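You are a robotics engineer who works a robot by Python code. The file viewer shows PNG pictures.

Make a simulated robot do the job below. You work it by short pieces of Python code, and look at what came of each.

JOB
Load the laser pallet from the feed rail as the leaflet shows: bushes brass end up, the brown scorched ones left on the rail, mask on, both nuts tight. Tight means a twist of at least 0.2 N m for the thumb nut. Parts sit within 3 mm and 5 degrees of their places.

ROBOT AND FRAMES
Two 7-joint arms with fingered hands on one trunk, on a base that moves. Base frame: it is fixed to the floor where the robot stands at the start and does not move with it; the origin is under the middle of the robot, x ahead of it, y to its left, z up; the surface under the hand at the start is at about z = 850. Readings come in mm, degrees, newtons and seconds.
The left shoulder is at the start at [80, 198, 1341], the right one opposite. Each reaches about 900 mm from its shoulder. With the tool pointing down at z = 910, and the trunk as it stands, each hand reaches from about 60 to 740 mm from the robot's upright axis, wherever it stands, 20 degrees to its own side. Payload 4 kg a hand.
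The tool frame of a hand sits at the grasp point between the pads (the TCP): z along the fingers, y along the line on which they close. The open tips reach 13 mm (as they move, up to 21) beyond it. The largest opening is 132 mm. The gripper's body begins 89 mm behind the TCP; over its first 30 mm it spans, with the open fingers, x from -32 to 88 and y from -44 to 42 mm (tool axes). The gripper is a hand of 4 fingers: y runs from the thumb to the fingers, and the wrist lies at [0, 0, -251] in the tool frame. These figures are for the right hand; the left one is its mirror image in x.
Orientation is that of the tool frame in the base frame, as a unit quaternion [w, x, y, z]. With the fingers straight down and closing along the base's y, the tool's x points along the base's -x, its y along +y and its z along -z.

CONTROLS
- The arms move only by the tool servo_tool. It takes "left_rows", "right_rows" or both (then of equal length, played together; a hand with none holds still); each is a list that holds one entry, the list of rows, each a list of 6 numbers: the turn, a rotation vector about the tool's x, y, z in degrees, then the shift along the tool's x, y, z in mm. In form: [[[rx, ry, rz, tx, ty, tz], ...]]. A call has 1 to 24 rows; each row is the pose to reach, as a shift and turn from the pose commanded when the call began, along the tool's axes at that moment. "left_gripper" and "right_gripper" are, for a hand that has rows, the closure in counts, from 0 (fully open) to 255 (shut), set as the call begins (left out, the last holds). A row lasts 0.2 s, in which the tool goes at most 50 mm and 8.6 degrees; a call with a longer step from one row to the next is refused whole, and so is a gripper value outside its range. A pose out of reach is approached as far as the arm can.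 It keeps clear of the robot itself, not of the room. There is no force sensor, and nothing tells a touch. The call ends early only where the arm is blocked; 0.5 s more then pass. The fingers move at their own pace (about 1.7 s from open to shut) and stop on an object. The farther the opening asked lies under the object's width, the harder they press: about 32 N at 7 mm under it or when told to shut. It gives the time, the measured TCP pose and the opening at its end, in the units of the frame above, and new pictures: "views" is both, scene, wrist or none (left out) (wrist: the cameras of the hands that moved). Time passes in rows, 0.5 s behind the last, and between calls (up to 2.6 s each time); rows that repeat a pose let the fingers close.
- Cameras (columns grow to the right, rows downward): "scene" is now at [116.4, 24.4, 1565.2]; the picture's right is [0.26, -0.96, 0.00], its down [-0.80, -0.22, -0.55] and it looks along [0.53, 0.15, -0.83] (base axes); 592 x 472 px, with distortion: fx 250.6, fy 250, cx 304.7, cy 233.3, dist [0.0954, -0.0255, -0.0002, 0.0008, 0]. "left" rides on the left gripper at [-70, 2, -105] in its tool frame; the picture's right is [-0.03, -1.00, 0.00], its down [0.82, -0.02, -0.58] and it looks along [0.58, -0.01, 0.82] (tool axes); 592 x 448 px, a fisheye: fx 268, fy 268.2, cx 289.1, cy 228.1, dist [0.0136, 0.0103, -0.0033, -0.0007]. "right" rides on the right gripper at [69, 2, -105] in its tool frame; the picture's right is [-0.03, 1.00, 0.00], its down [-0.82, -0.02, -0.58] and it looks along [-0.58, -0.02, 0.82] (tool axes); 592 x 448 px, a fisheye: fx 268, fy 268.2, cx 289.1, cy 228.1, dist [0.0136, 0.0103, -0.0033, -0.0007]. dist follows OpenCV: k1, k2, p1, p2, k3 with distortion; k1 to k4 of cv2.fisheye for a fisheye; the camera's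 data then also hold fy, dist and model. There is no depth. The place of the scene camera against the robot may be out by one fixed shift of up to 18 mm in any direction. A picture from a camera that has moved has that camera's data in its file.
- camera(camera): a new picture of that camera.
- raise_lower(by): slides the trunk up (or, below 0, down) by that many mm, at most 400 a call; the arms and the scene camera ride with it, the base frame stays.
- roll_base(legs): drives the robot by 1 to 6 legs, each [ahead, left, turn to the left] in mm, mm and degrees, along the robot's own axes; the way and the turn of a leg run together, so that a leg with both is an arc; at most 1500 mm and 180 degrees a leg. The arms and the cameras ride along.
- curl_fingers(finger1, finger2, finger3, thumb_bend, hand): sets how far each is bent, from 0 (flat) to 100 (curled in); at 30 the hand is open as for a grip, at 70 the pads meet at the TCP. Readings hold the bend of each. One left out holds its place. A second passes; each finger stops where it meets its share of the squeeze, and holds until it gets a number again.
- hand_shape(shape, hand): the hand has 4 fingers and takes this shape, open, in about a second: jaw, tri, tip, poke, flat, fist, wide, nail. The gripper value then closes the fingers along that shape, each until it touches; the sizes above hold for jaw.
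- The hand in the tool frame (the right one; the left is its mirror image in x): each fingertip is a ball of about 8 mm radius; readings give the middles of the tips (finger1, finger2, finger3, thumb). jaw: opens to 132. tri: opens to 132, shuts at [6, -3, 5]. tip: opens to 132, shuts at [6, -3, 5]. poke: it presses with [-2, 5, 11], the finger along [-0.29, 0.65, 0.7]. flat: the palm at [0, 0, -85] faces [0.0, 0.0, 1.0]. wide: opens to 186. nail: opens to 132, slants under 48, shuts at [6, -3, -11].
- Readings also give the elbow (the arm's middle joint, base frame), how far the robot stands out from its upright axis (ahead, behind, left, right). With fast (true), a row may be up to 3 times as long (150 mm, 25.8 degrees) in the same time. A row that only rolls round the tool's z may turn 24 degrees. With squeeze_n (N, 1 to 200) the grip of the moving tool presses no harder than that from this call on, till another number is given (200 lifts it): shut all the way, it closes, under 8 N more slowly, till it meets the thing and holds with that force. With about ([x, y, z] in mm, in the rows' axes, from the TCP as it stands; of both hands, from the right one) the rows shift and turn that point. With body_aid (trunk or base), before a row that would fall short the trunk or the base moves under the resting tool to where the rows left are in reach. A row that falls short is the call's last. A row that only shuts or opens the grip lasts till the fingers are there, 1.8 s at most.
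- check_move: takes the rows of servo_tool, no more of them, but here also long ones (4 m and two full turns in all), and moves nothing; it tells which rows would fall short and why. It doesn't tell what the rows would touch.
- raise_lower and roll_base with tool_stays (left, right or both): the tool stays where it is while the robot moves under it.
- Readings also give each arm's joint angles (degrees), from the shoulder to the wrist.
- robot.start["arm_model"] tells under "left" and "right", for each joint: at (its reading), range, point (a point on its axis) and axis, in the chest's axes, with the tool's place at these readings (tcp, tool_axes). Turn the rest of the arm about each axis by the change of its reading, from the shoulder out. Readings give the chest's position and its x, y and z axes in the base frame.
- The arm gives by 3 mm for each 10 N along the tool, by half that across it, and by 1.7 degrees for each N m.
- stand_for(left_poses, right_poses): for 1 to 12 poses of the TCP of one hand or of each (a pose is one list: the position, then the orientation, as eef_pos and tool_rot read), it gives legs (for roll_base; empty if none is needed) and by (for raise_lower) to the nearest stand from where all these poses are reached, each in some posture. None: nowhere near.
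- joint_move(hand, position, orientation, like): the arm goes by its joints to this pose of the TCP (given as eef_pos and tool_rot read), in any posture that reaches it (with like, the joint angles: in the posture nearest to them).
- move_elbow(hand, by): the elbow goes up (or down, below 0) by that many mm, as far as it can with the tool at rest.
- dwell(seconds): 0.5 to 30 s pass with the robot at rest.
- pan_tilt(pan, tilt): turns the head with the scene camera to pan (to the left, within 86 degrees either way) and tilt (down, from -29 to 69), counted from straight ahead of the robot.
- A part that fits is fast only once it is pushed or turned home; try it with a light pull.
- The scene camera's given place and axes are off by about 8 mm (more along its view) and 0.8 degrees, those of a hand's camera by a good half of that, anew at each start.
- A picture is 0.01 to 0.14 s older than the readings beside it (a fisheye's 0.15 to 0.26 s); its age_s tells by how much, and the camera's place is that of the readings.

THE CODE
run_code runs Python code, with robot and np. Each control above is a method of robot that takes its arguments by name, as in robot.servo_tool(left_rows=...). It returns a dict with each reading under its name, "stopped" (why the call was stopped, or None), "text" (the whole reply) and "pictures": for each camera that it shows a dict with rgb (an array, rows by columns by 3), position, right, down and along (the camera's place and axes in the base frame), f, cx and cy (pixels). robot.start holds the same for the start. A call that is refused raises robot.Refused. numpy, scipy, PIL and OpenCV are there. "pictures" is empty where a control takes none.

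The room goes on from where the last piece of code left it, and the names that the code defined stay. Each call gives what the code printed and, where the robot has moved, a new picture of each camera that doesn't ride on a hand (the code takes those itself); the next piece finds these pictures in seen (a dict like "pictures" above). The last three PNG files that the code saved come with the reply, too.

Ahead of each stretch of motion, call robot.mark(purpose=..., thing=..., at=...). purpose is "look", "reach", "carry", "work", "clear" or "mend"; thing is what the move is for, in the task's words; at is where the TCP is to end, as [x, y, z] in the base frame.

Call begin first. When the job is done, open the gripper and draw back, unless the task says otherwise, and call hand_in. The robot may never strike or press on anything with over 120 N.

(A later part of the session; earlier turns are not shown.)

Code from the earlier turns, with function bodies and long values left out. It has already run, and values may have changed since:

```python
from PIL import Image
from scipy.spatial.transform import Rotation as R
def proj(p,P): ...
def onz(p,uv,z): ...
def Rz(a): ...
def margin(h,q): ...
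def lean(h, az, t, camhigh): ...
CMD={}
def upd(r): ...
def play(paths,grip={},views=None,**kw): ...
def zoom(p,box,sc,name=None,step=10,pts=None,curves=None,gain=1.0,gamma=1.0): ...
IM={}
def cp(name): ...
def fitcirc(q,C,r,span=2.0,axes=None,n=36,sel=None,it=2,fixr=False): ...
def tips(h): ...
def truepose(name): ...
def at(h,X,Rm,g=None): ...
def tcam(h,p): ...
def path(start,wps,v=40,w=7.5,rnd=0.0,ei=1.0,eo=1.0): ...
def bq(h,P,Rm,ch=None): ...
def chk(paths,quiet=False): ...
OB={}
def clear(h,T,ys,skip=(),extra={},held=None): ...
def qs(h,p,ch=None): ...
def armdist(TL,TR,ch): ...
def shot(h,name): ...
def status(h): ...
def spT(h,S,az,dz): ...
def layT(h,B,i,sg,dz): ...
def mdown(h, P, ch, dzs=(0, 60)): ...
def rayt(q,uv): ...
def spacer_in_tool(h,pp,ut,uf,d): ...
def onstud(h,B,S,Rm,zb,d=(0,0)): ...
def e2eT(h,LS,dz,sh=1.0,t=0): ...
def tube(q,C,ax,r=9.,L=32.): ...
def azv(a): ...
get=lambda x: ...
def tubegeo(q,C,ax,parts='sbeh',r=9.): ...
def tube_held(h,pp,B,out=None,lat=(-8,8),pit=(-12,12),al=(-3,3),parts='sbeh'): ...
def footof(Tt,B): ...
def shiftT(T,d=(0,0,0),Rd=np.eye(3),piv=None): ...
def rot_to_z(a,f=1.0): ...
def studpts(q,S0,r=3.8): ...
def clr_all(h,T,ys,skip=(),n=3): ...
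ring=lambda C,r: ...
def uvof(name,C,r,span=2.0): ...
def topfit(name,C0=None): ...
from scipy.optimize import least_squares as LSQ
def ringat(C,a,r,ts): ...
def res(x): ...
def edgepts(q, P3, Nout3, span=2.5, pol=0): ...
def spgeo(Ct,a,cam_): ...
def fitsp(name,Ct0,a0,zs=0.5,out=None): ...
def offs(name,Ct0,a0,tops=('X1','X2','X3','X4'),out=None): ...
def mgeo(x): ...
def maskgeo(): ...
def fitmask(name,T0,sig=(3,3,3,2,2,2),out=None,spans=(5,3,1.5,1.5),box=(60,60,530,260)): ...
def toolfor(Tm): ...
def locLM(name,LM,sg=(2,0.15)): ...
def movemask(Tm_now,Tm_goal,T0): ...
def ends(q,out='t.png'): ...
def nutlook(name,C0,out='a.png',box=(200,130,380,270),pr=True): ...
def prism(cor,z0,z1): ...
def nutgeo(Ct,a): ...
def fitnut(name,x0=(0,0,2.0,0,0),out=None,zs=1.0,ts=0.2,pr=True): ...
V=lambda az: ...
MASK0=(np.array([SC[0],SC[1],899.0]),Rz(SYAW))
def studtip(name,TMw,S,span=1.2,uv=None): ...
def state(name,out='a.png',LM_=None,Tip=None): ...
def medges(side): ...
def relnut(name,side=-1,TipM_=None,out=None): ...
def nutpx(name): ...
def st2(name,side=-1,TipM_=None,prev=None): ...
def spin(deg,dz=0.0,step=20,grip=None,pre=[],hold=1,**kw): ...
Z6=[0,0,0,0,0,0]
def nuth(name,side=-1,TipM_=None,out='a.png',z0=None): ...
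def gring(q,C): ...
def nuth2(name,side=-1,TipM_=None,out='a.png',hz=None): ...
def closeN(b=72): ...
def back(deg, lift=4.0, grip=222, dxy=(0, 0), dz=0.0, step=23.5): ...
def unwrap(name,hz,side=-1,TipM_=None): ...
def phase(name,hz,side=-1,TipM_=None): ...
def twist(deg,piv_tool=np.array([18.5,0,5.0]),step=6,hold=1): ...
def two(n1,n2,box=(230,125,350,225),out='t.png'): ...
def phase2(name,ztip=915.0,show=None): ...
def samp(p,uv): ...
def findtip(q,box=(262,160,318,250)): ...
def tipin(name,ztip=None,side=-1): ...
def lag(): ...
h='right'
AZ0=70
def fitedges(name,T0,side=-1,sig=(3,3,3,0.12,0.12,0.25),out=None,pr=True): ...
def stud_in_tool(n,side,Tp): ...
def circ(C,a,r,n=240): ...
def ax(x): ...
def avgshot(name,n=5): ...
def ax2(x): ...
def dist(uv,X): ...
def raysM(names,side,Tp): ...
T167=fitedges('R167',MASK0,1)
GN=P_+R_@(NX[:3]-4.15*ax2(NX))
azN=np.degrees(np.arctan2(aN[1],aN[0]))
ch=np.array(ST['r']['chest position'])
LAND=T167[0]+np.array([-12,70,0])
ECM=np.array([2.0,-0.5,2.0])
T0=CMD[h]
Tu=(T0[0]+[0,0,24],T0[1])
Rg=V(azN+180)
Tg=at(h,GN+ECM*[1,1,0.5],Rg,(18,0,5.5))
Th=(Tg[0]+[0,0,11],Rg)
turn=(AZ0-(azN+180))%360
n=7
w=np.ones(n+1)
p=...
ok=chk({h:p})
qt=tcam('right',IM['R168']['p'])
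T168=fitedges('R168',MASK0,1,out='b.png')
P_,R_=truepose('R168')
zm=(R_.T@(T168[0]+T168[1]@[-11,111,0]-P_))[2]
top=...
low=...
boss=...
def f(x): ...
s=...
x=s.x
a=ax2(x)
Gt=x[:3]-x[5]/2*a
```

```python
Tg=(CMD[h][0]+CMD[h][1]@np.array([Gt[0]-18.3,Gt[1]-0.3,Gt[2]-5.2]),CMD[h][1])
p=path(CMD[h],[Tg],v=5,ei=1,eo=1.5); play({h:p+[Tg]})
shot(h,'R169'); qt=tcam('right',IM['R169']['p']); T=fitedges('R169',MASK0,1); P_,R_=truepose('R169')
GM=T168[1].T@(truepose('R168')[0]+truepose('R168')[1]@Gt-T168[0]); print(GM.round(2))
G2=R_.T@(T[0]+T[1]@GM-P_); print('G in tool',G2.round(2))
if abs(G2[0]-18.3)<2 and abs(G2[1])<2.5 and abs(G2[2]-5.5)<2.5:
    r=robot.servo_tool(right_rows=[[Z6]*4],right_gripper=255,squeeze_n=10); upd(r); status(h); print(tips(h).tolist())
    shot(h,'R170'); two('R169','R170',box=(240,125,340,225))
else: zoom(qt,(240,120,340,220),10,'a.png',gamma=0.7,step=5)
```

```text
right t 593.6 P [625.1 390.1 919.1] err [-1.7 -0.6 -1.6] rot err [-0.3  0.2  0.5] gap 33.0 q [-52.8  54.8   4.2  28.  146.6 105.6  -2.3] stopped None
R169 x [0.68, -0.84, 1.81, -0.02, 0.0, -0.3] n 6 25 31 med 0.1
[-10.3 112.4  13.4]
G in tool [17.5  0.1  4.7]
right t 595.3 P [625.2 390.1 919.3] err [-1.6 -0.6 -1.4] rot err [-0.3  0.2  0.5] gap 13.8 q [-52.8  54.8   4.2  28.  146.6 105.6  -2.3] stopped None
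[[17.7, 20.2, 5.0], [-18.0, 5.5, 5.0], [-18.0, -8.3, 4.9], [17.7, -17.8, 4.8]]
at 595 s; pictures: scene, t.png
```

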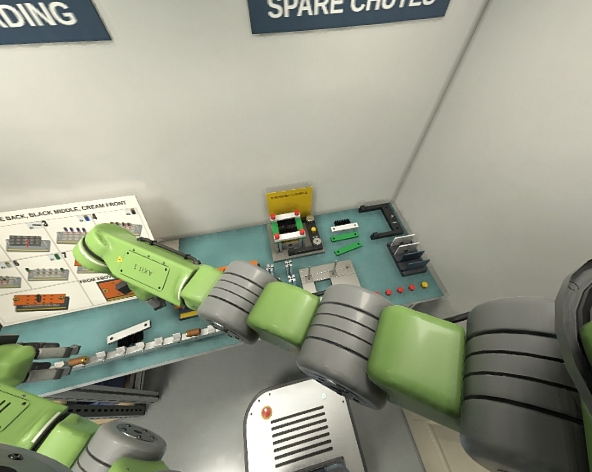

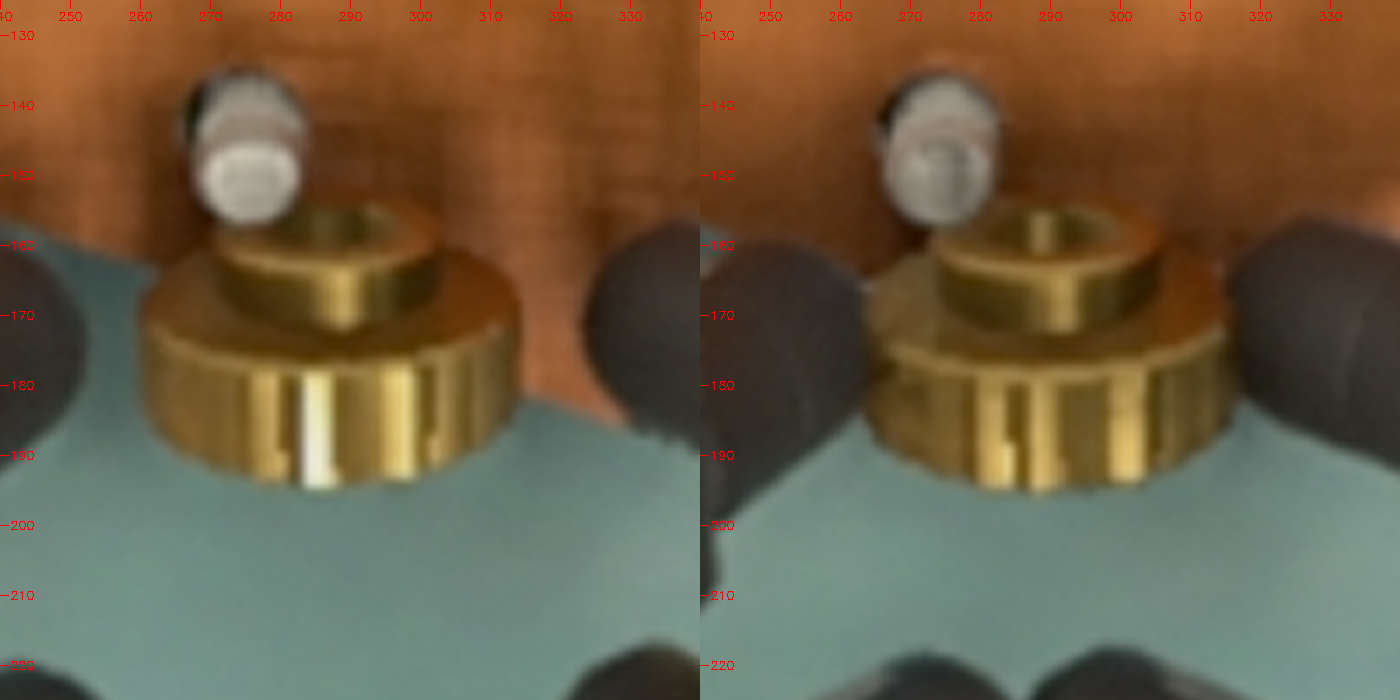

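```python
GPn=np.array([17.7,1.2,4.9]); ysn=(21,8,8,21)
print(OB['rail'].min(0),OB['rail'].max(0),OB['b5'].mean(0),OB['b11'].mean(0),OB['b11'].max(0))
for L in (170,180,190,200,210,215,220,270,280,290,300,320,340):
    o=[]
    for t in (55,60,65):
        Tg=at(h,LAND-3*azv(L)+[0,0,12],lean(h,L,t,False),GPn); q_=bq(h,Tg[0],Tg[1],ch)
        c=[c for c in clr_all(h,Tg,ysn,n=5) if c[2] in('cam','palm','wr0','wr1') or c[0]<4]
        o.append((t,None if q_ is None else (int(margin(h,q_)),int(q_[4]),int(q_[5]),int(q_[6])),c[:2],armdist(CMD['left'],Tg,ch)))
    print(L,o)
```

```text
[505.6 175.  875. ] [527.4 785.  892. ] [516.9 583.8 900. ] [514.9 328.8 900. ] [522.9 344.7 908. ]
170 [(55, (29, 96, 97, 142), [(-1.4, 'tL', 'f12'), (0.6, 'b11', 'cam')], 131), (60, (24, 91, 96, 147), [(-1.4, 'tL', 'f12'), (0.0, 'b11', 'cam')], 130), (65, (20, 85, 95, 151), [(-1.4, 'tL', 'f12'), (0.0, 'rail', 'cam')], 134)]
180 [(55, (34, 102, 87, 137), [(0.9, 'b11', 'cam'), (1.2, 'tL', 'f12')], 145), (60, (29, 97, 87, 139), [(0.0, 'b11', 'cam'), (1.2, 'tL', 'f12')], 143), (65, (25, 91, 85, 145), [(0.0, 'rail', 'cam'), (0.0, 'b11', 'cam')], 146)]
190 [(55, (42, 110, 78, 129), [(0.5, 'b11', 'cam'), (3.7, 'tL', 'f12')], 165), (60, (35, 105, 75, 136), [(0.0, 'b11', 'cam'), (3.6, 'tL', 'f12')], 163), (65, (28, 99, 72, 143), [(0.0, 'rail', 'cam'), (0.0, 'b11', 'cam')], 165)]
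200 [(55, (42, 121, 64, 126), [(0.6, 'b11', 'cam')], 189), (60, (41, 115, 62, 130), [(0.0, 'b11', 'cam'), (6.2, 'rail', 'cam')], 187), (65, (36, 110, 60, 135), [(0.0, 'rail', 'cam'), (0.0, 'b11', 'cam')], 189)]
210 [(55, (30, 132, 48, 120), [(15.2, 'b11', 'cam')], 217), (60, (36, 127, 45, 127), [(6.2, 'rail', 'cam'), (12.8, 'b11', 'cam')], 217), (65, (40, 123, 44, 129), [(0.0, 'rail', 'cam'), (1.6, 'mask', 'th0')], 220)]
215 [(55, (22, 141, 44, 112), [(16.5, 'rail', 'cam')], 233), (60, (28, 135, 36, 122), [(6.2, 'rail', 'cam')], 233), (65, (35, 128, 33, 130), [(0.0, 'rail', 'cam'), (1.5, 'mask', 'th0')], 237)]
220 [(55, (13, 150, 34, 106), [(16.6, 'rail', 'cam')], 249), (60, (18, 145, 29, 113), [(7.0, 'rail', 'cam')], 250), (65, (25, 138, 24, 122), [(0.0, 'rail', 'cam'), (1.5, 'mask', 'th0')], 255)]
270 [(55, (18, -145, 71, -8), [(14.0, 'Z1', 'cam'), (14.3, 'Y1', 'cam')], 261), (60, (24, -139, 71, -11), [(0.1, 'mask', 'cam'), (4.8, 'Z1', 'cam')], 262), (65, (29, -134, 72, -15), [(0.0, 'mask', 'cam'), (0.0, 'Y1', 'cam')], 263)]
280 [(55, (15, -148, 83, -19), [(14.2, 'Y1', 'cam')], 260), (60, (20, -143, 84, -22), [(0.0, 'mask', 'cam'), (5.4, 'Y1', 'cam')], 261), (65, (26, -137, 84, -27), [(0.0, 'mask', 'cam'), (0.0, 'X1', 'cam')], 263)]
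290 [(55, (12, -151, 92, -32), [(14.4, 'X2', 'cam')], 260), (60, (16, -147, 94, -34), [(0.0, 'mask', 'cam'), (5.0, 'X2', 'cam')], 261), (65, (20, -142, 95, -39), [(0.0, 'mask', 'cam'), (0.0, 'X1', 'cam')], 262)]
300 [(55, (8, -155, 101, -44), [(14.3, 'X2', 'cam')], 259), (60, (12, -151, 102, -48), [(0.0, 'mask', 'cam'), (4.8, 'X2', 'cam')], 261), (65, (15, -148, 105, -50), [(0.0, 'mask', 'cam'), (0.0, 'X1', 'cam')], 262)]
320 [(55, None, [(-0.3, 'tL', 'th2')], -1), (60, None, [(-0.3, 'tL', 'th2'), (8.5, 'wall', 'wr1')], -1), (65, None, [(-0.4, 'wall', 'wr1'), (-0.3, 'tL', 'th2')], -1)]
340 [(55, None, [(-15.0, 'wall', 'wr1'), (-4.8, 'tL', 'th2')], -1), (60, None, [(-27.5, 'wall', 'wr1'), (-5.1, 'tL', 'th2')], -1), (65, None, [(-38.5, 'wall', 'wr1'), (-5.3, 'tL', 'th2')], -1)]
at 595 s; pictures: none, as the robot has not moved
```

```python
Ln,tn=214,57
T0=CMD[h]; G0=T0[0]+T0[1]@GPn; T170=fitedges('R170',MASK0,1); P_,R_=truepose('R170'); offc=G0-(P_+R_@GPn); print('cmd-read',offc.round(1),'pinch above mask',(P_+R_@GPn-T170[0])[2].round(1))
Gend=T170[0]+np.array([-12,70,0])-3*azv(Ln)+offc
W=lambda X,Rm,v=12:at(h,X,Rm,GPn)+(v,)
wps=[W(G0+[0,0,9]+T0[1]@[-1,2,0],T0[1],5),W(G0+[0,0,21]+T0[1]@[-1,5,0],T0[1],8),W((G0+Gend)/2*[1,1,0]+[-3,0,G0[2]+22],lean(h,243,7,False)),W(Gend+[0,3,31],lean(h,217,30,False)),W(Gend+[0,0,18],lean(h,Ln,tn,False))]
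p=path(T0,wps,w=7.0,rnd=1.0,ei=1.5,eo=2); p+=[p[-1]]; print(len(p)); ok=chk({h:p}); qs(h,p)
print([clear(h,T,ysn,skip=('sp1','Y4','X4','Z4'))[:3] for T in p[::2]])
if ok:
    robot.mark(purpose='mend',thing='second thumb nut',at=at(h,Gend+[0,0,12],lean(h,Ln,tn,False),GPn)[0].round(1).tolist())
    play({h:p}); print(tips(h).tolist()); avgshot('R171',3)
    Image.fromarray(cp('R171')['rgb']).resize((1184,896)).save('b.png'); two('R170','R171',box=(240,125,340,225))
```

```text
R170 x [0.53, -0.97, 3.48, 0.0, -0.0, -0.06] n 3 25 18 med 0.13
cmd-read [2.2 0.9 1.6] pinch above mask 11.6
23
23 rows: every row is in reach
margins [17, 18, 20, 22, 21, 22, 21, 22, 21, 21, 22, 22, 22, 20, 21, 21, 20, 19, 20, 20, 25, 25, 25] q5 [146, 141, 142, 142, 141, 142, 143, 138] q7 [-2, -5, 9, 28, 44, 66, 87, 116]
[(9.8, 'tL', 'th2'), (13.6, 'tL', 'th2'), (18.1, 'tL', 'th2'), (17.3, 'tL', 'th2'), (18.9, 'tL', 'th2'), (22.4, 'tL', 'th2'), (25.3, 'tL', 'f12'), (22.9, 'tL', 'f12'), (20.4, 'tL', 'f12'), (16.5, 'tL', 'f12'), (14.1, 'tL', 'f12'), (14.0, 'tL', 'f12')]
right t 600.2 P [634.4 336.3 937.9] err [-3.3  1.  -1.7] rot err [-0.1 -0.2  0.2] gap 12.5 q [-56.4  -1.5  11.4  92.  140.6  57.5 102.9] stopped None
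[[18.2, 17.8, 4.8], [-17.9, 3.8, 4.4], [-18.0, -7.0, 4.6], [18.3, -16.7, 4.6]]
at 600 s; pictures: scene, b.png, t.png
```

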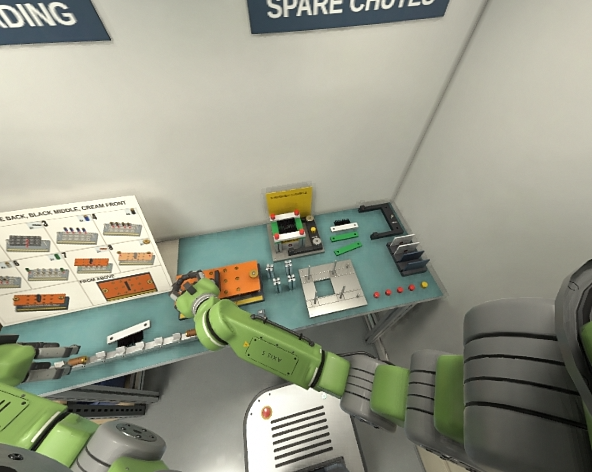

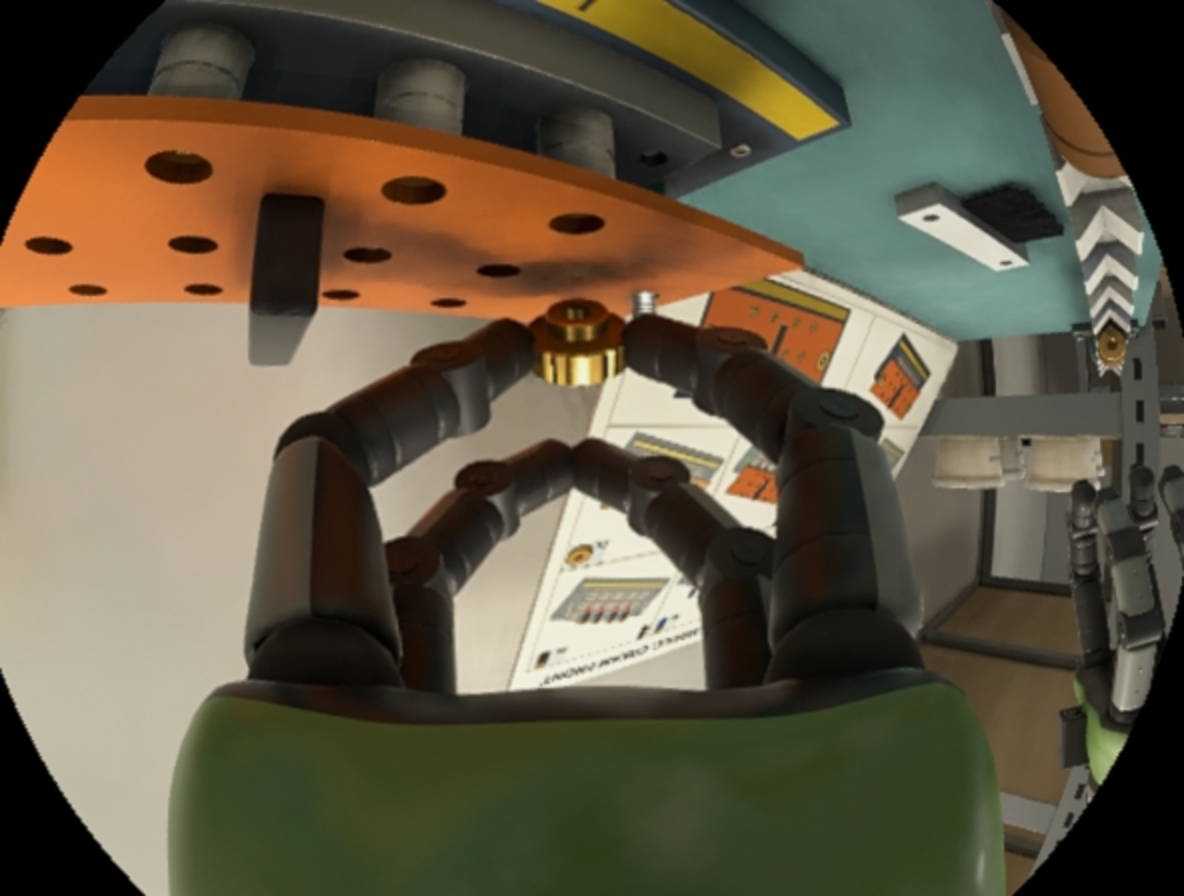

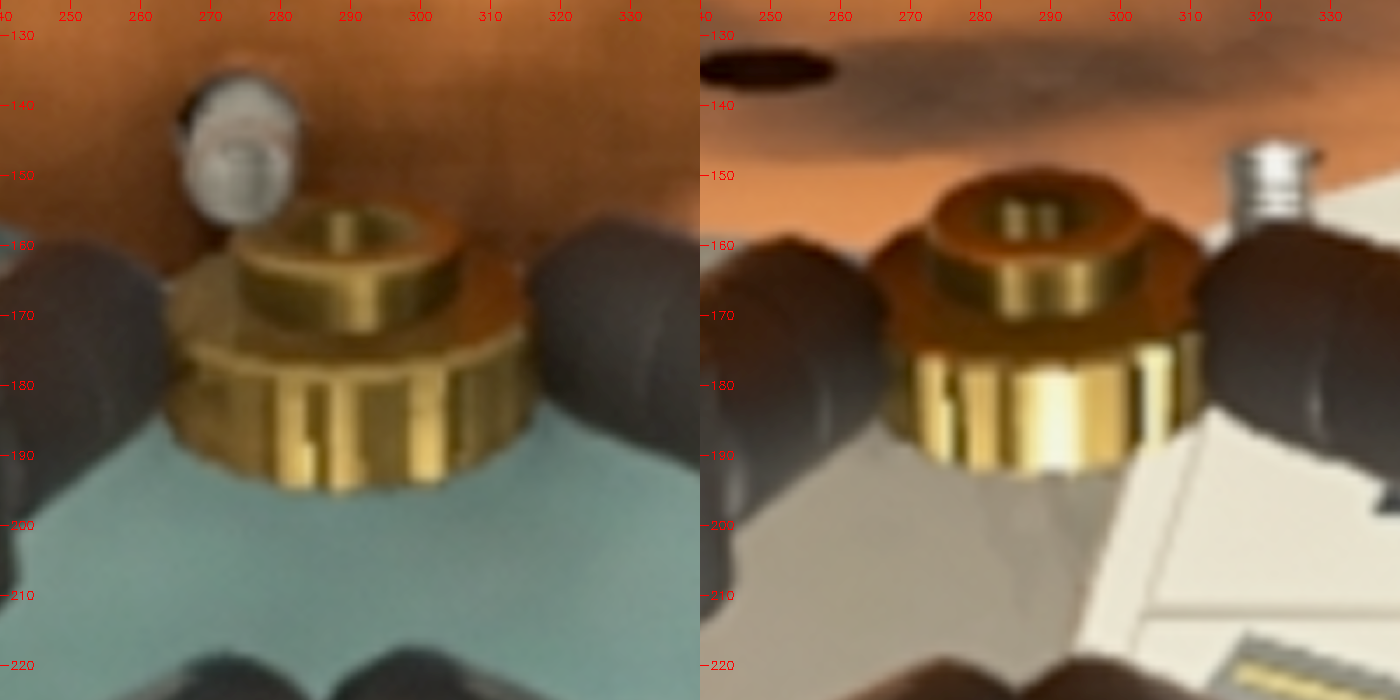

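```python
qt=tcam('right',IM['R171']['p']); P_,R_=truepose('R171'); q=cp('R171')
zoom(qt,(255,135,325,205),14,'a.png',gamma=0.6,step=5)
# mask pose from its holes
hp=np.array([[179,166.5],[414,190],[577,223],[48,245],[192,245],[367,255],[498,271],[88,290],[203,290],[341,295],[449,303]])/2-0.25
hm=[(-35,-19),(-35,20),(-35,54),(0,-55),(0,-20),(0,20),(0,54),(35,-55),(35,-20),(35,20),(35,54)]
q8=cp('R168'); print([ (T168[1].T@(onz(q8,np.array(u)/2-0.25,T168[0][2])[0]-T168[0])).round(1).tolist() for u in ([489,61],[618,103],[738,156],[786,49])])
for u in hp: print((onz(q,u,900.5)[0]-MASK0[0]).round(1),end=' ')
print(q['position'])
```

```text
[[34.5, 54.4, 0.1], [0.1, 54.1, 0.1], [-34.5, 54.1, 0.1], [-34.2, 20.6, 0.1]]
[-38.5 -18.1   1.5] [-37.7  19.8   1.5] [-37.1  52.3   1.5] [ -5.2 -50.7   1.5] [ -3.8 -18.7   1.5] [-3.1 19.7  1.5] [-2.1 52.6  1.5] [ 29.7 -51.3   1.5] [ 31.2 -18.9   1.5] [32.  19.9  1.5] [32.6 53.   1.5] [521.4 258.  941.2]
at 600 s; pictures: a.png
```

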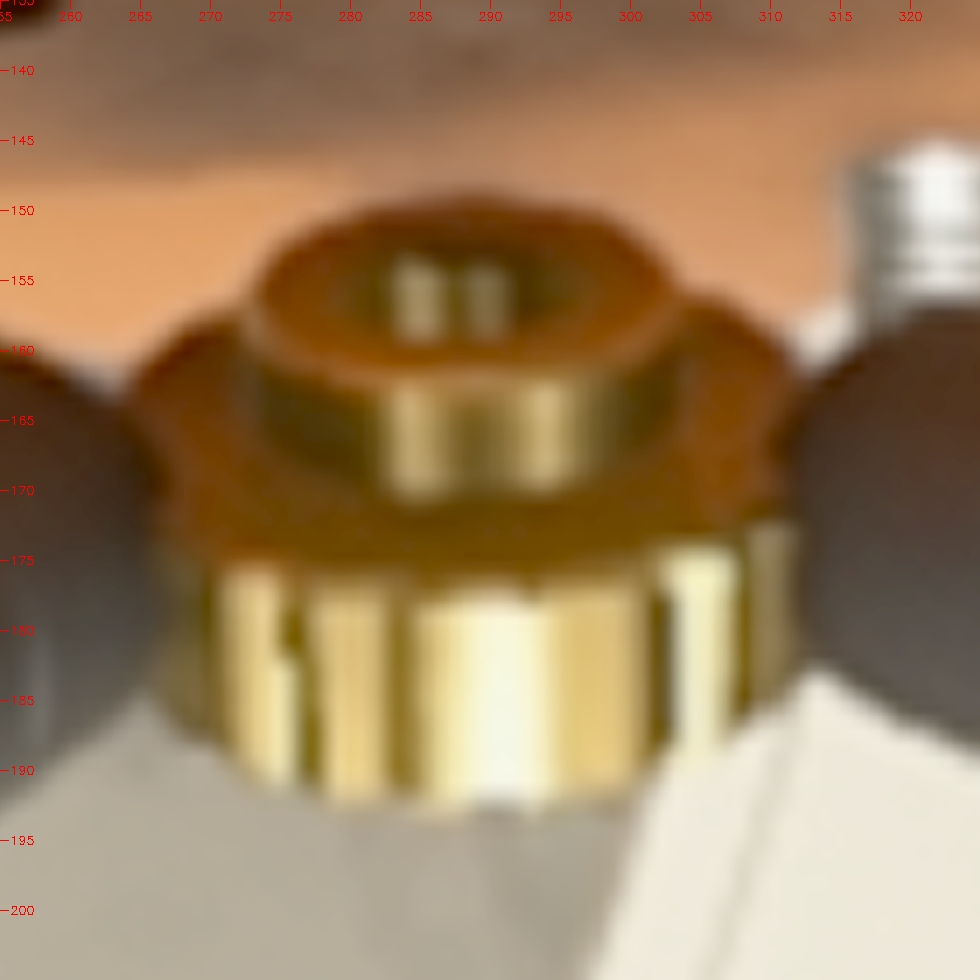

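```python
HM=np.array([(-34.5,-20.5),(-34.5,20.5),(-34.5,54.2),(0,-54.2),(0,-20.5),(0,20.5),(0,54.2),(34.5,-54.2),(34.5,-20.5),(34.5,20.5),(34.5,54.2)]); HM=np.c_[HM,0*HM[:,0]]
def fitholes(q,hp,HM):
    def TT(x): return (MASK0[0]+x[:3],R.from_rotvec(x[3:],degrees=True).as_matrix()@MASK0[1])
    s=LSQ(lambda x:np.r_[(proj(q,TT(x)[0]+HM@TT(x)[1].T)-hp).ravel()/0.5,x[3:]/0.3],np.zeros(6),loss='soft_l1'); print(s.x.round(2),np.abs(s.fun).mean().round(2)); return TT(s.x)
T171=fitholes(q,hp,HM)
top=np.array([[266.5,186],[270,188.7],[275,191],[281,192.5],[287,193],[293,192.8],[299,191.5],[304,189.3],[309,186.3]])
low=np.array([[264.3,162.5],[267.5,159.5],[271.5,157.3],[304.5,156],[308.5,158],[312,161.2],[271.5,175],[276,176],[281,177],[289,177.7],[297,176.6],[304,174.3],[310,172.3]])
boss=np.array([[272.8,157],[274.5,153.8],[278.5,151],[284,149.4],[289,149],[295,149.6],[300,151.6],[303.3,155.5],[301,159],[296,161.3],[289,162.3],[282,161.8],[276,160.3]])
def f(x):
    a=ax2(x); r1=circ(x[:3],a,13.2,900); r2=circ(x[:3]-8.6*a,a,13.2,900); r3=circ(x[:3]-13.5*a,a,7.95,700)
    return np.r_[dist(top,r1),dist(low,r2),dist(boss,r3)]
s=LSQ(f,[12,0.3,11,np.radians(98),np.radians(180)],diff_step=3e-3,loss='soft_l1',f_scale=0.4,x_scale=[1,1,1,.05,.05]); x=s.x; a=ax2(x)
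print(x[:3].round(2),np.degrees(x[3:5]).round(1),np.abs(s.fun).mean().round(2),'G tool',(x[:3]-4.3*a).round(1)); NX=x.copy()
zoom(qt,(255,135,325,205),14,'a.png',gamma=0.6,step=5,pts=proj(qt,np.vstack([circ(x[:3],a,13.2,60),circ(x[:3]-8.6*a,a,13.2,60),circ(x[:3]-13.5*a,a,7.95,30)])))
toM=lambda X,T=T171:(P_+np.atleast_2d(X)@R_.T-T[0])@T[1]
aw=R_@a; print('tilt',np.degrees(np.arccos(aw[2])).round(1),'az',np.degrees(np.arctan2(aw[1],aw[0])).round(1))
for nm,X in (('head',circ(x[:3]-8.6*a,a,13.2)),('boss',circ(x[:3]-13.5*a,a,7.95))):
    Y=toM(X); print(nm,Y[Y[:,2].argmin()].round(1))
print('G',toM(x[:3]-4.3*a).round(1),'tips',toM(tips(h)).round(1))
```

```text
[ 2.3  0.9 -0.7  0.3 -1.2 -0.1] 0.87
[11.9  0.8 12.2] [ 95.1 179.4] 0.37 G tool [16.2  0.8 11.9]
tilt 38.0 az 35.4
head [-0.6 78.1  7.6]
boss [-6.5 73.9  7.1]
G [[-6.7 73.7 19.3]] tips [[-22.1  83.7  21.7]
 [  2.3  83.4  51.7]
 [  8.6  74.7  51.6]
 [ -2.7  55.2  21.5]]
at 600 s; pictures: a.png
```

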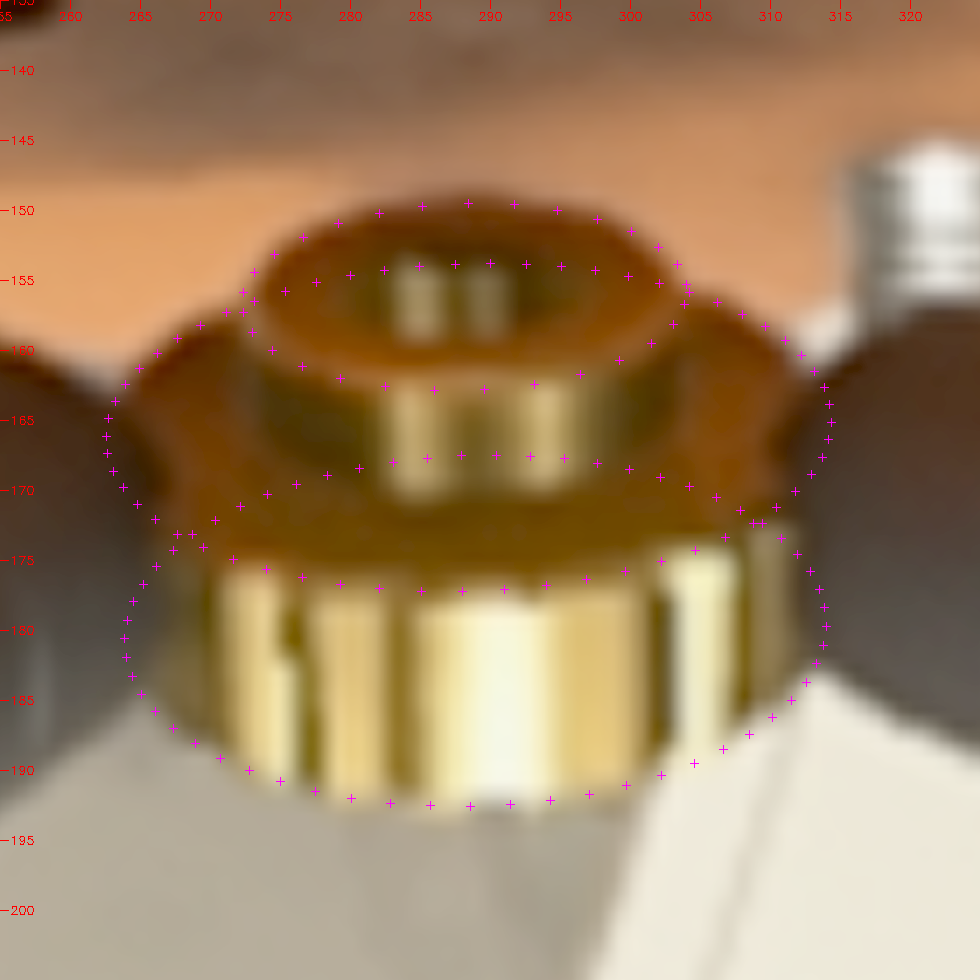

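```python
T0=CMD[h]; T1=(T0[0]+[0,0,-7.0],T0[1]); T2=(T1[0]+3.0*azv(Ln)+[0,0,-2.6],T0[1])
print(clr_all(h,(T2[0]-[3.3,-1,1.7],T2[1]),ysn,n=5))
p=path(T0,[T1+(3.0,),T2+(1.6,)],rnd=0.5,ei=1,eo=1); play({h:p+[T2]*2}); print(tips(h).tolist()); avgshot('R172',3)
two('R171','R172',box=(240,125,340,225))
```

```text
[(3.4, 'mask', 'th2'), (7.7, 'Y4', 'th2'), (10.2, 'rail', 'cam'), (15.1, 'Y3', 'th1'), (17.2, 'tL', 'f12')]
right t 602.2 P [631.9 332.3 929.7] err [-3.3 -1.4 -0.3] rot err [-0.2 -0.1  0.3] gap 12.8 q [-56.6  -1.7  10.7  91.4 140.2  56.  104.4] stopped None
[[18.2, 17.8, 4.8], [-17.9, 3.8, 4.4], [-18.0, -7.0, 4.6], [18.3, -16.7, 4.6]]
at 602 s; pictures: scene, t.png
```

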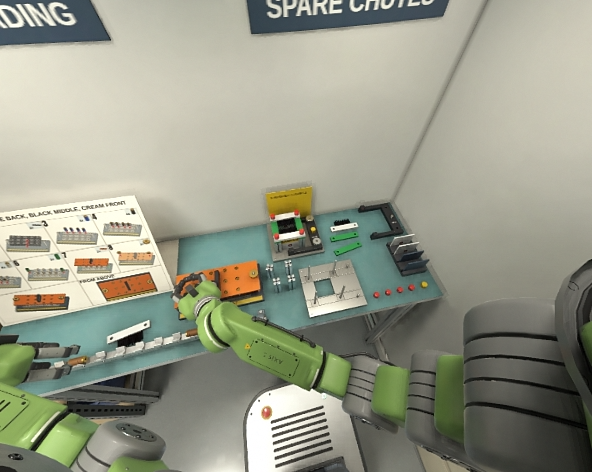

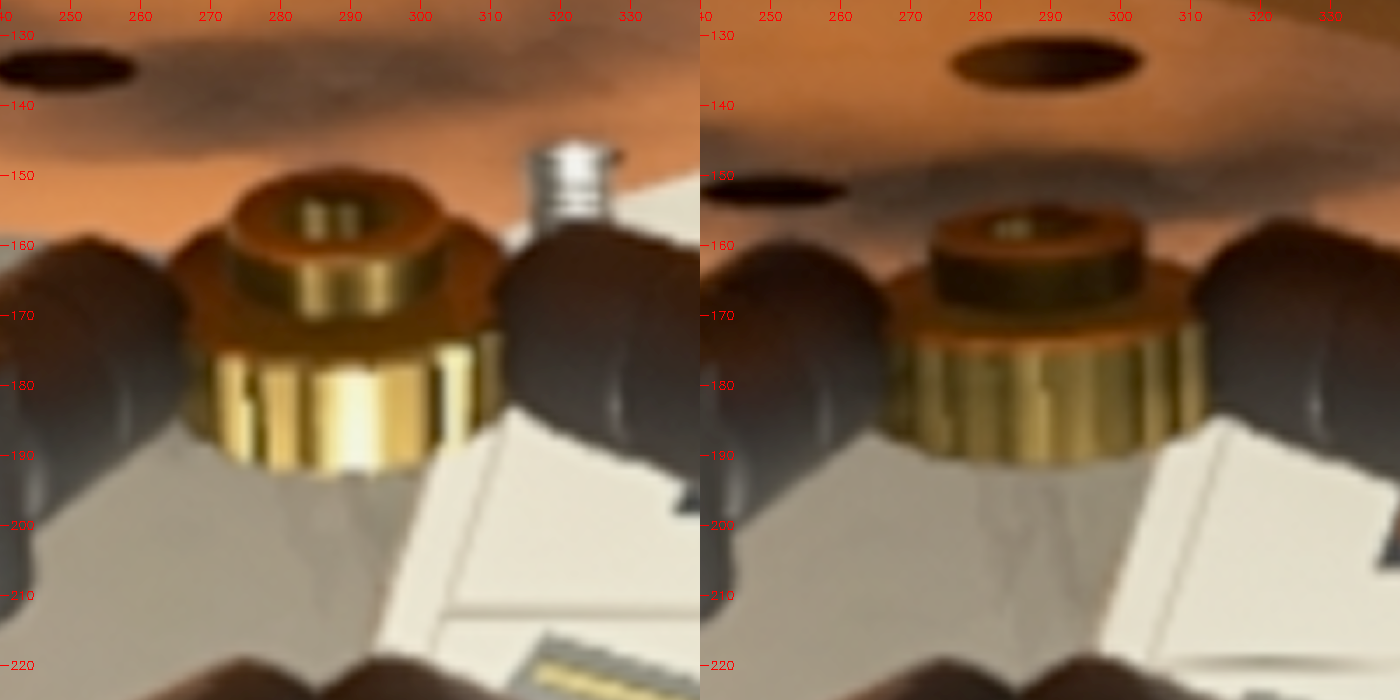

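```python
r=robot.servo_tool(right_rows=[[Z6]*3],right_gripper=188); upd(r); status(h); print(tips(h).tolist()); avgshot('R173',3)
two('R172','R173',box=(240,125,340,225))
zoom(cp('R171'),(20,30,420,180),3,'b.png',step=20)
```

```text
right t 604.0 P [632.1 332.5 929.2] err [-3.1 -1.2 -0.8] rot err [-0.2 -0.1  0.3] gap 34.4 q [-56.6  -1.7  10.6  91.4 140.3  55.9 104.4] stopped None
[[18.2, 25.0, 6.1], [-17.3, 24.5, 5.0], [-18.2, -24.3, 4.6], [18.5, -24.4, 4.9]]
at 604 s; pictures: scene, t.png, b.png
```

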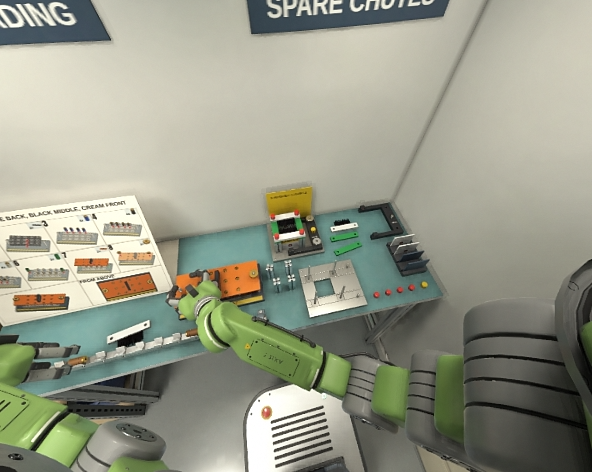

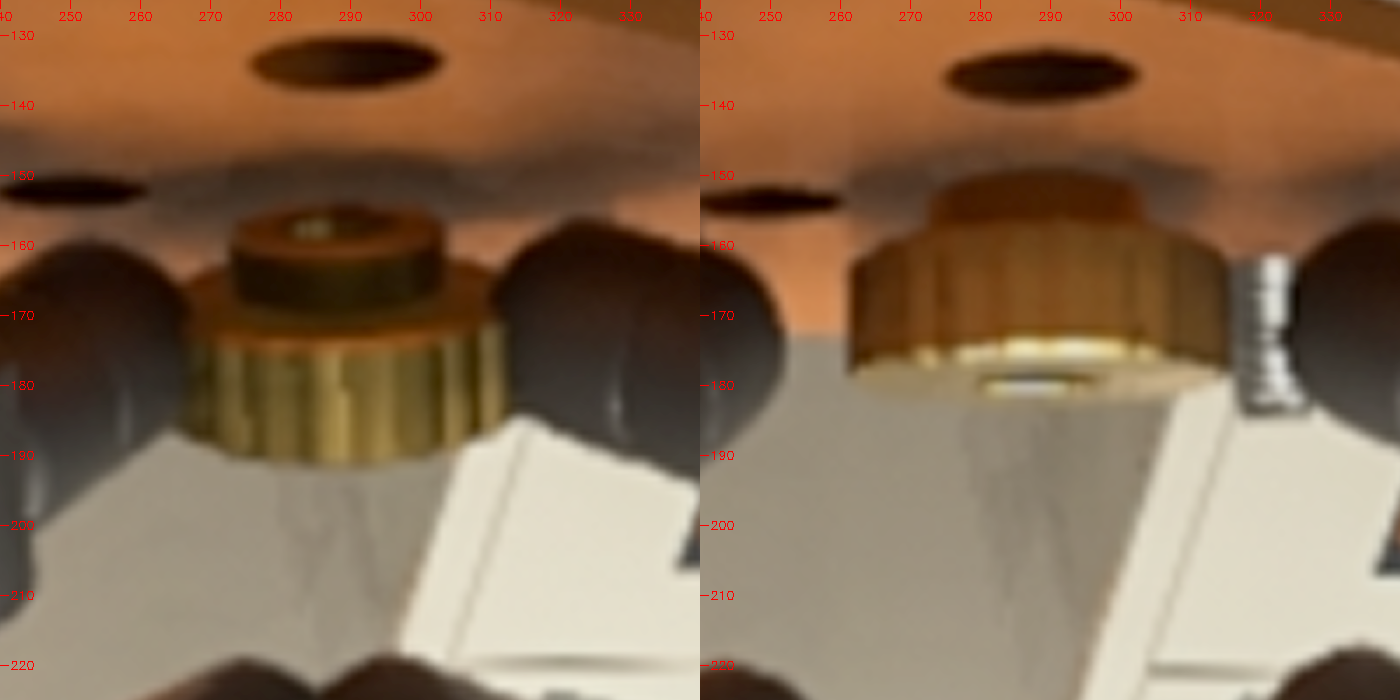

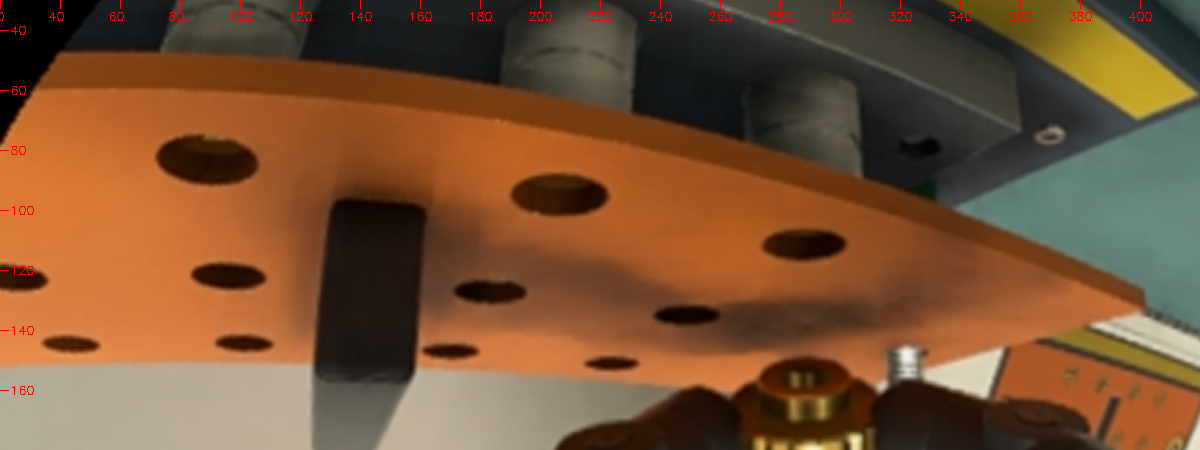

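```python
T0=CMD[h]; G0=T0[0]+T0[1]@GPn
NP=np.array([641.3,262.9,900.8])+np.array([-13.5,69,0]); EC=np.array([2.3,-0.3,2.0])
Tv=(NP+EC+[0,0,38],V(235)); Th=(NP+EC+[0,0,24],V(AZ0))
p1=path(T0,[at(h,G0+[0,0,12],lean(h,214,50,False),GPn)+(10,),at(h,G0+[-1,0,22],lean(h,218,27,False),GPn)+(12,),Tv+(12,)],w=8.0,rnd=0.8,ei=1,eo=0.8)
turn=-((AZ0-235)%360); n=9; w=np.ones(n+1); w[0]=w[-1]=0.5; f=np.cumsum(w)/w.sum()
p=p1+[(Tv[0],Tv[1]@Rz(turn*t)) for t in f]+path((Tv[0],Th[1]),[Th],v=7,ei=1,eo=1)+[Th]
print(len(p),turn); ok=chk({h:p}); qs(h,p)
print([clear(h,T,(25,25,25,25),skip=('sp1','Y4','X4','Z4'))[:3] for T in p[::2]])
if ok and len(p)<=24:
    robot.mark(purpose='mend',thing='second thumb nut',at=(NP+[0,0,14]).round(1).tolist())
    play({h:p}); print(tips(h).tolist()); avgshot('R174',3); avgshot('R174',3)
    T174=fitedges('R174',MASK0,1,out='b.png'); zoom(cp('R174'),(240,110,340,240),8,'a.png',gamma=0.7)
```

```text
25 -195
25 rows: every row is in reach
margins [23, 20, 19, 20, 21, 23, 24, 25, 27, 28, 28, 28, 28, 28, 28, 28, 28, 28, 27, 21, 21, 21, 21, 21, 21] q5 [140, 143, 139, 133, 133, 133, 136, 141, 141] q7 [112, 75, 54, 36, -17, -82, -144, -150, -150]
[(9.7, 'mask', 'th1'), (20.6, 'mask', 'f12'), (26.0, 'tL', 'f12'), (23.4, 'tL', 'f22'), (20.4, 'tL', 'f22'), (24.1, 'tL', 'f22'), (16.2, 'tL', 'f32'), (17.5, 'tL', 'f32'), (15.1, 'tL', 'th2'), (21.8, 'tL', 'th2'), (23.9, 'tL', 'th2'), (16.3, 'mask', 'f12'), (14.7, 'mask', 'f12')]
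at 604 s; pictures: scene
```

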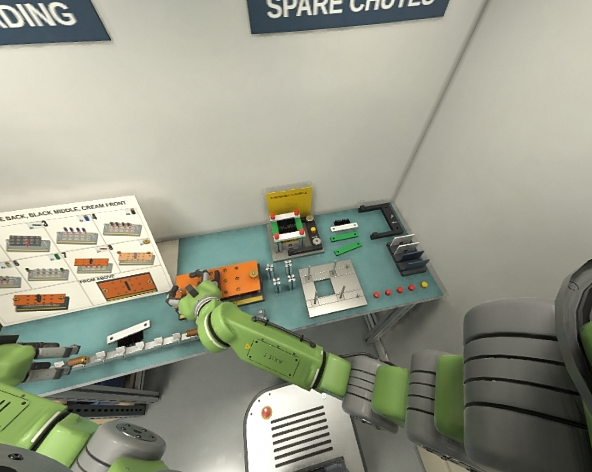

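```python
robot.mark(purpose='mend',thing='second thumb nut',at=(NP+[0,0,14]).round(1).tolist())
play({h:p[:24]}); print(tips(h).tolist()); avgshot('R174',4)
T174=fitedges('R174',MASK0,1,out='b.png'); zoom(cp('R174'),(240,110,340,240),8,'a.png',gamma=0.7)
```

```text
right t 609.4 P [627.9 331.2 924.1] err [-2.2 -0.4 -2.7] rot err [-0.1 -0.1  0.2] gap 34.5 q [ -49.    30.    35.3   28.5  141.7  115.  -150. ] stopped None
[[18.2, 25.0, 6.1], [-17.3, 24.5, 5.0], [-18.2, -24.3, 4.6], [18.5, -24.4, 4.9]]
R174 x [1.59, 0.73, 1.41, -0.08, 0.04, -0.17] n 36 20 61 med 0.3
at 609 s; pictures: scene, b.png, a.png
```

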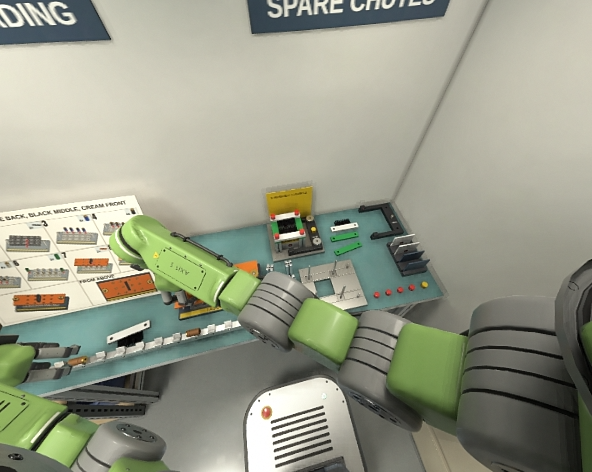

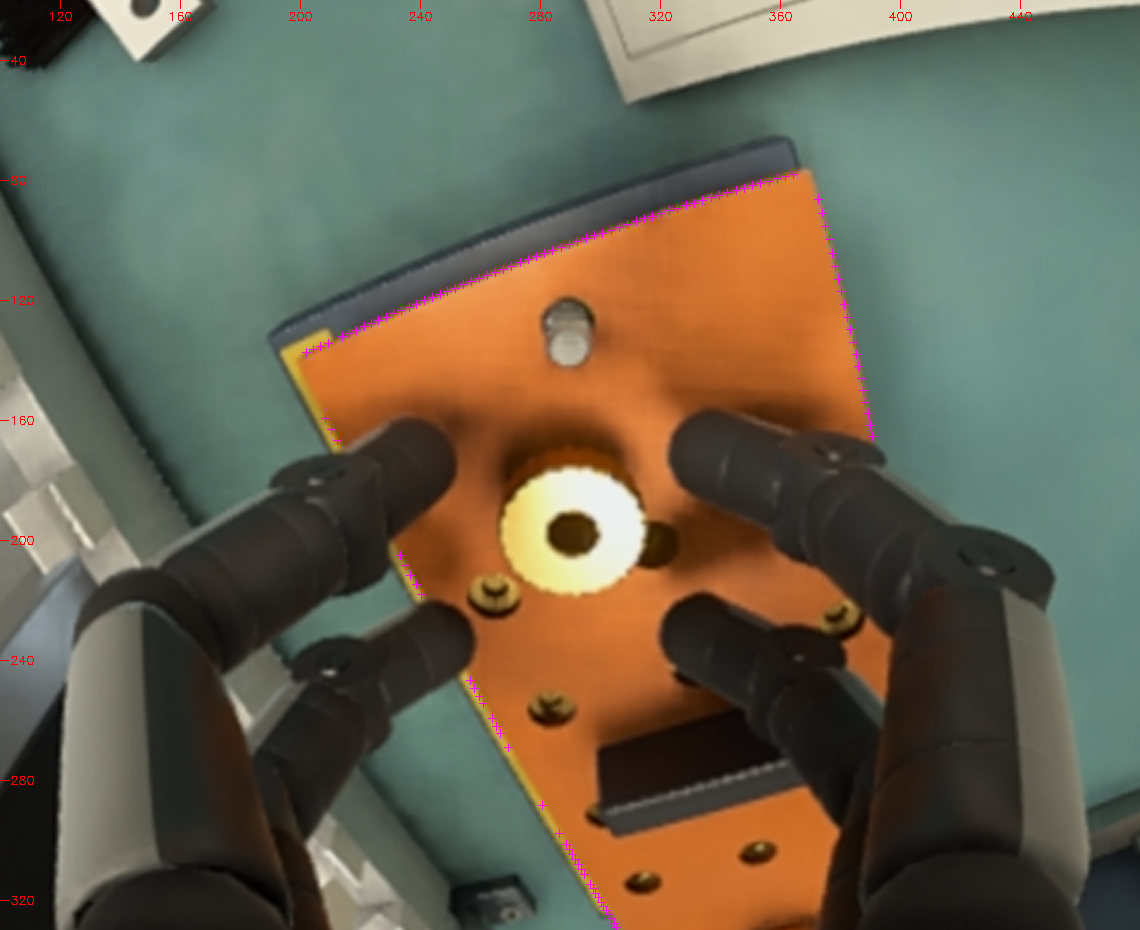

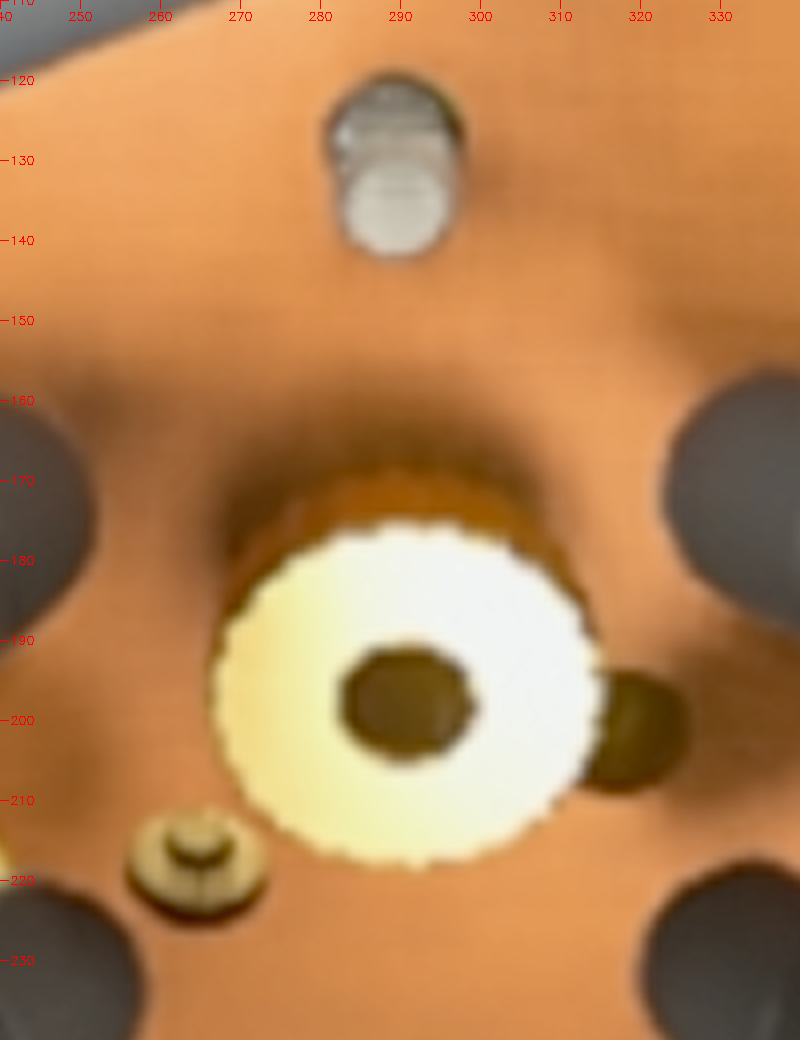

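```python
def nutonmask(name,uv,T=None):
    T=T or fitedges(name,MASK0,1); q=cp(name); P_,R_=truepose(name); z=(T[0]+T[1]@[-13,70,13.5])[2]
    C=onz(q,np.array(uv,float),z)[0]; c=fitcirc(q,C,4.75,span=1.0,it=3); c2=fitcirc(q,c[0],13.1,span=0.9,it=3,n=72)
    print(name,'hole',(R_.T@(c[0]-P_)).round(2).tolist(),round(c[1],2),'rim',(R_.T@(c2[0]-P_)).round(2).tolist(),round(c2[1],2),'in mask',(T[1].T@(c[0]-T[0])).round(2).tolist())
    return R_.T@(c[0]-P_)
Nt=nutonmask('R174',(290.8,198),T174)
raysM(['R174'],1,np.array([-0.7,102.0,13.6])) if False else None
q=cp('R174'); P_,R_=truepose('R174'); c=fitcirc(q,onz(q,np.array([289.3,136]),T174[0][2]+13.6)[0],2.9,span=0.8,it=3); print('tip in tool',(R_.T@(c[0]-P_)).round(2),'in mask',(T174[1].T@(c[0]-T174[0])).round(2),c[1])
Tg=(CMD[h][0]+CMD[h][1]@np.array([Nt[0]-0.2,Nt[1]-0.1,Nt[2]-1.3]),CMD[h][1])
p=path(CMD[h],[Tg],v=4,ei=1,eo=1.5); play({h:p+[Tg]},grip={h:208},squeeze_n=20); print(tips(h).tolist())
avgshot('R175',3); u=proj(cp('R175'),np.array([truepose('R175')[0]+[0,0,-1.3]]))[0]; Nt=nutonmask('R175',u)
zoom(cp('R175'),(240,110,340,240),8,'a.png',gamma=0.7)
```

```text
R174 hole [1.45, 1.6, 10.4] 4.64 rim [1.53, 1.69, 10.4] 13.0 in mask [-11.82, 69.45, 13.5]
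tip in tool [36.   1.5 10.2] in mask [ -0.5 102.1  13.8] 2.932148303737117
right t 610.6 P [628.2 332.6 917. ] err [-3.7  0.3 -0.7] rot err [-0.2 -0.   0.2] gap 25.1 q [ -48.8   31.1   33.3   28.1  142.7  113.1 -149.2] stopped None
[[18.2, 19.3, 5.5], [-17.7, 18.8, 5.0], [-18.1, -20.1, 5.0], [19.1, -19.9, 4.6]]
R175 x [0.11, 1.1, 2.8, -0.06, 0.03, 0.0] n 48 21 61 med 0.17
R175 hole [0.52, -0.21, 1.34] 4.71 rim [0.59, -0.1, 1.34] 12.9 in mask [-11.44, 69.9, 13.5]
at 611 s; pictures: scene, a.png
```

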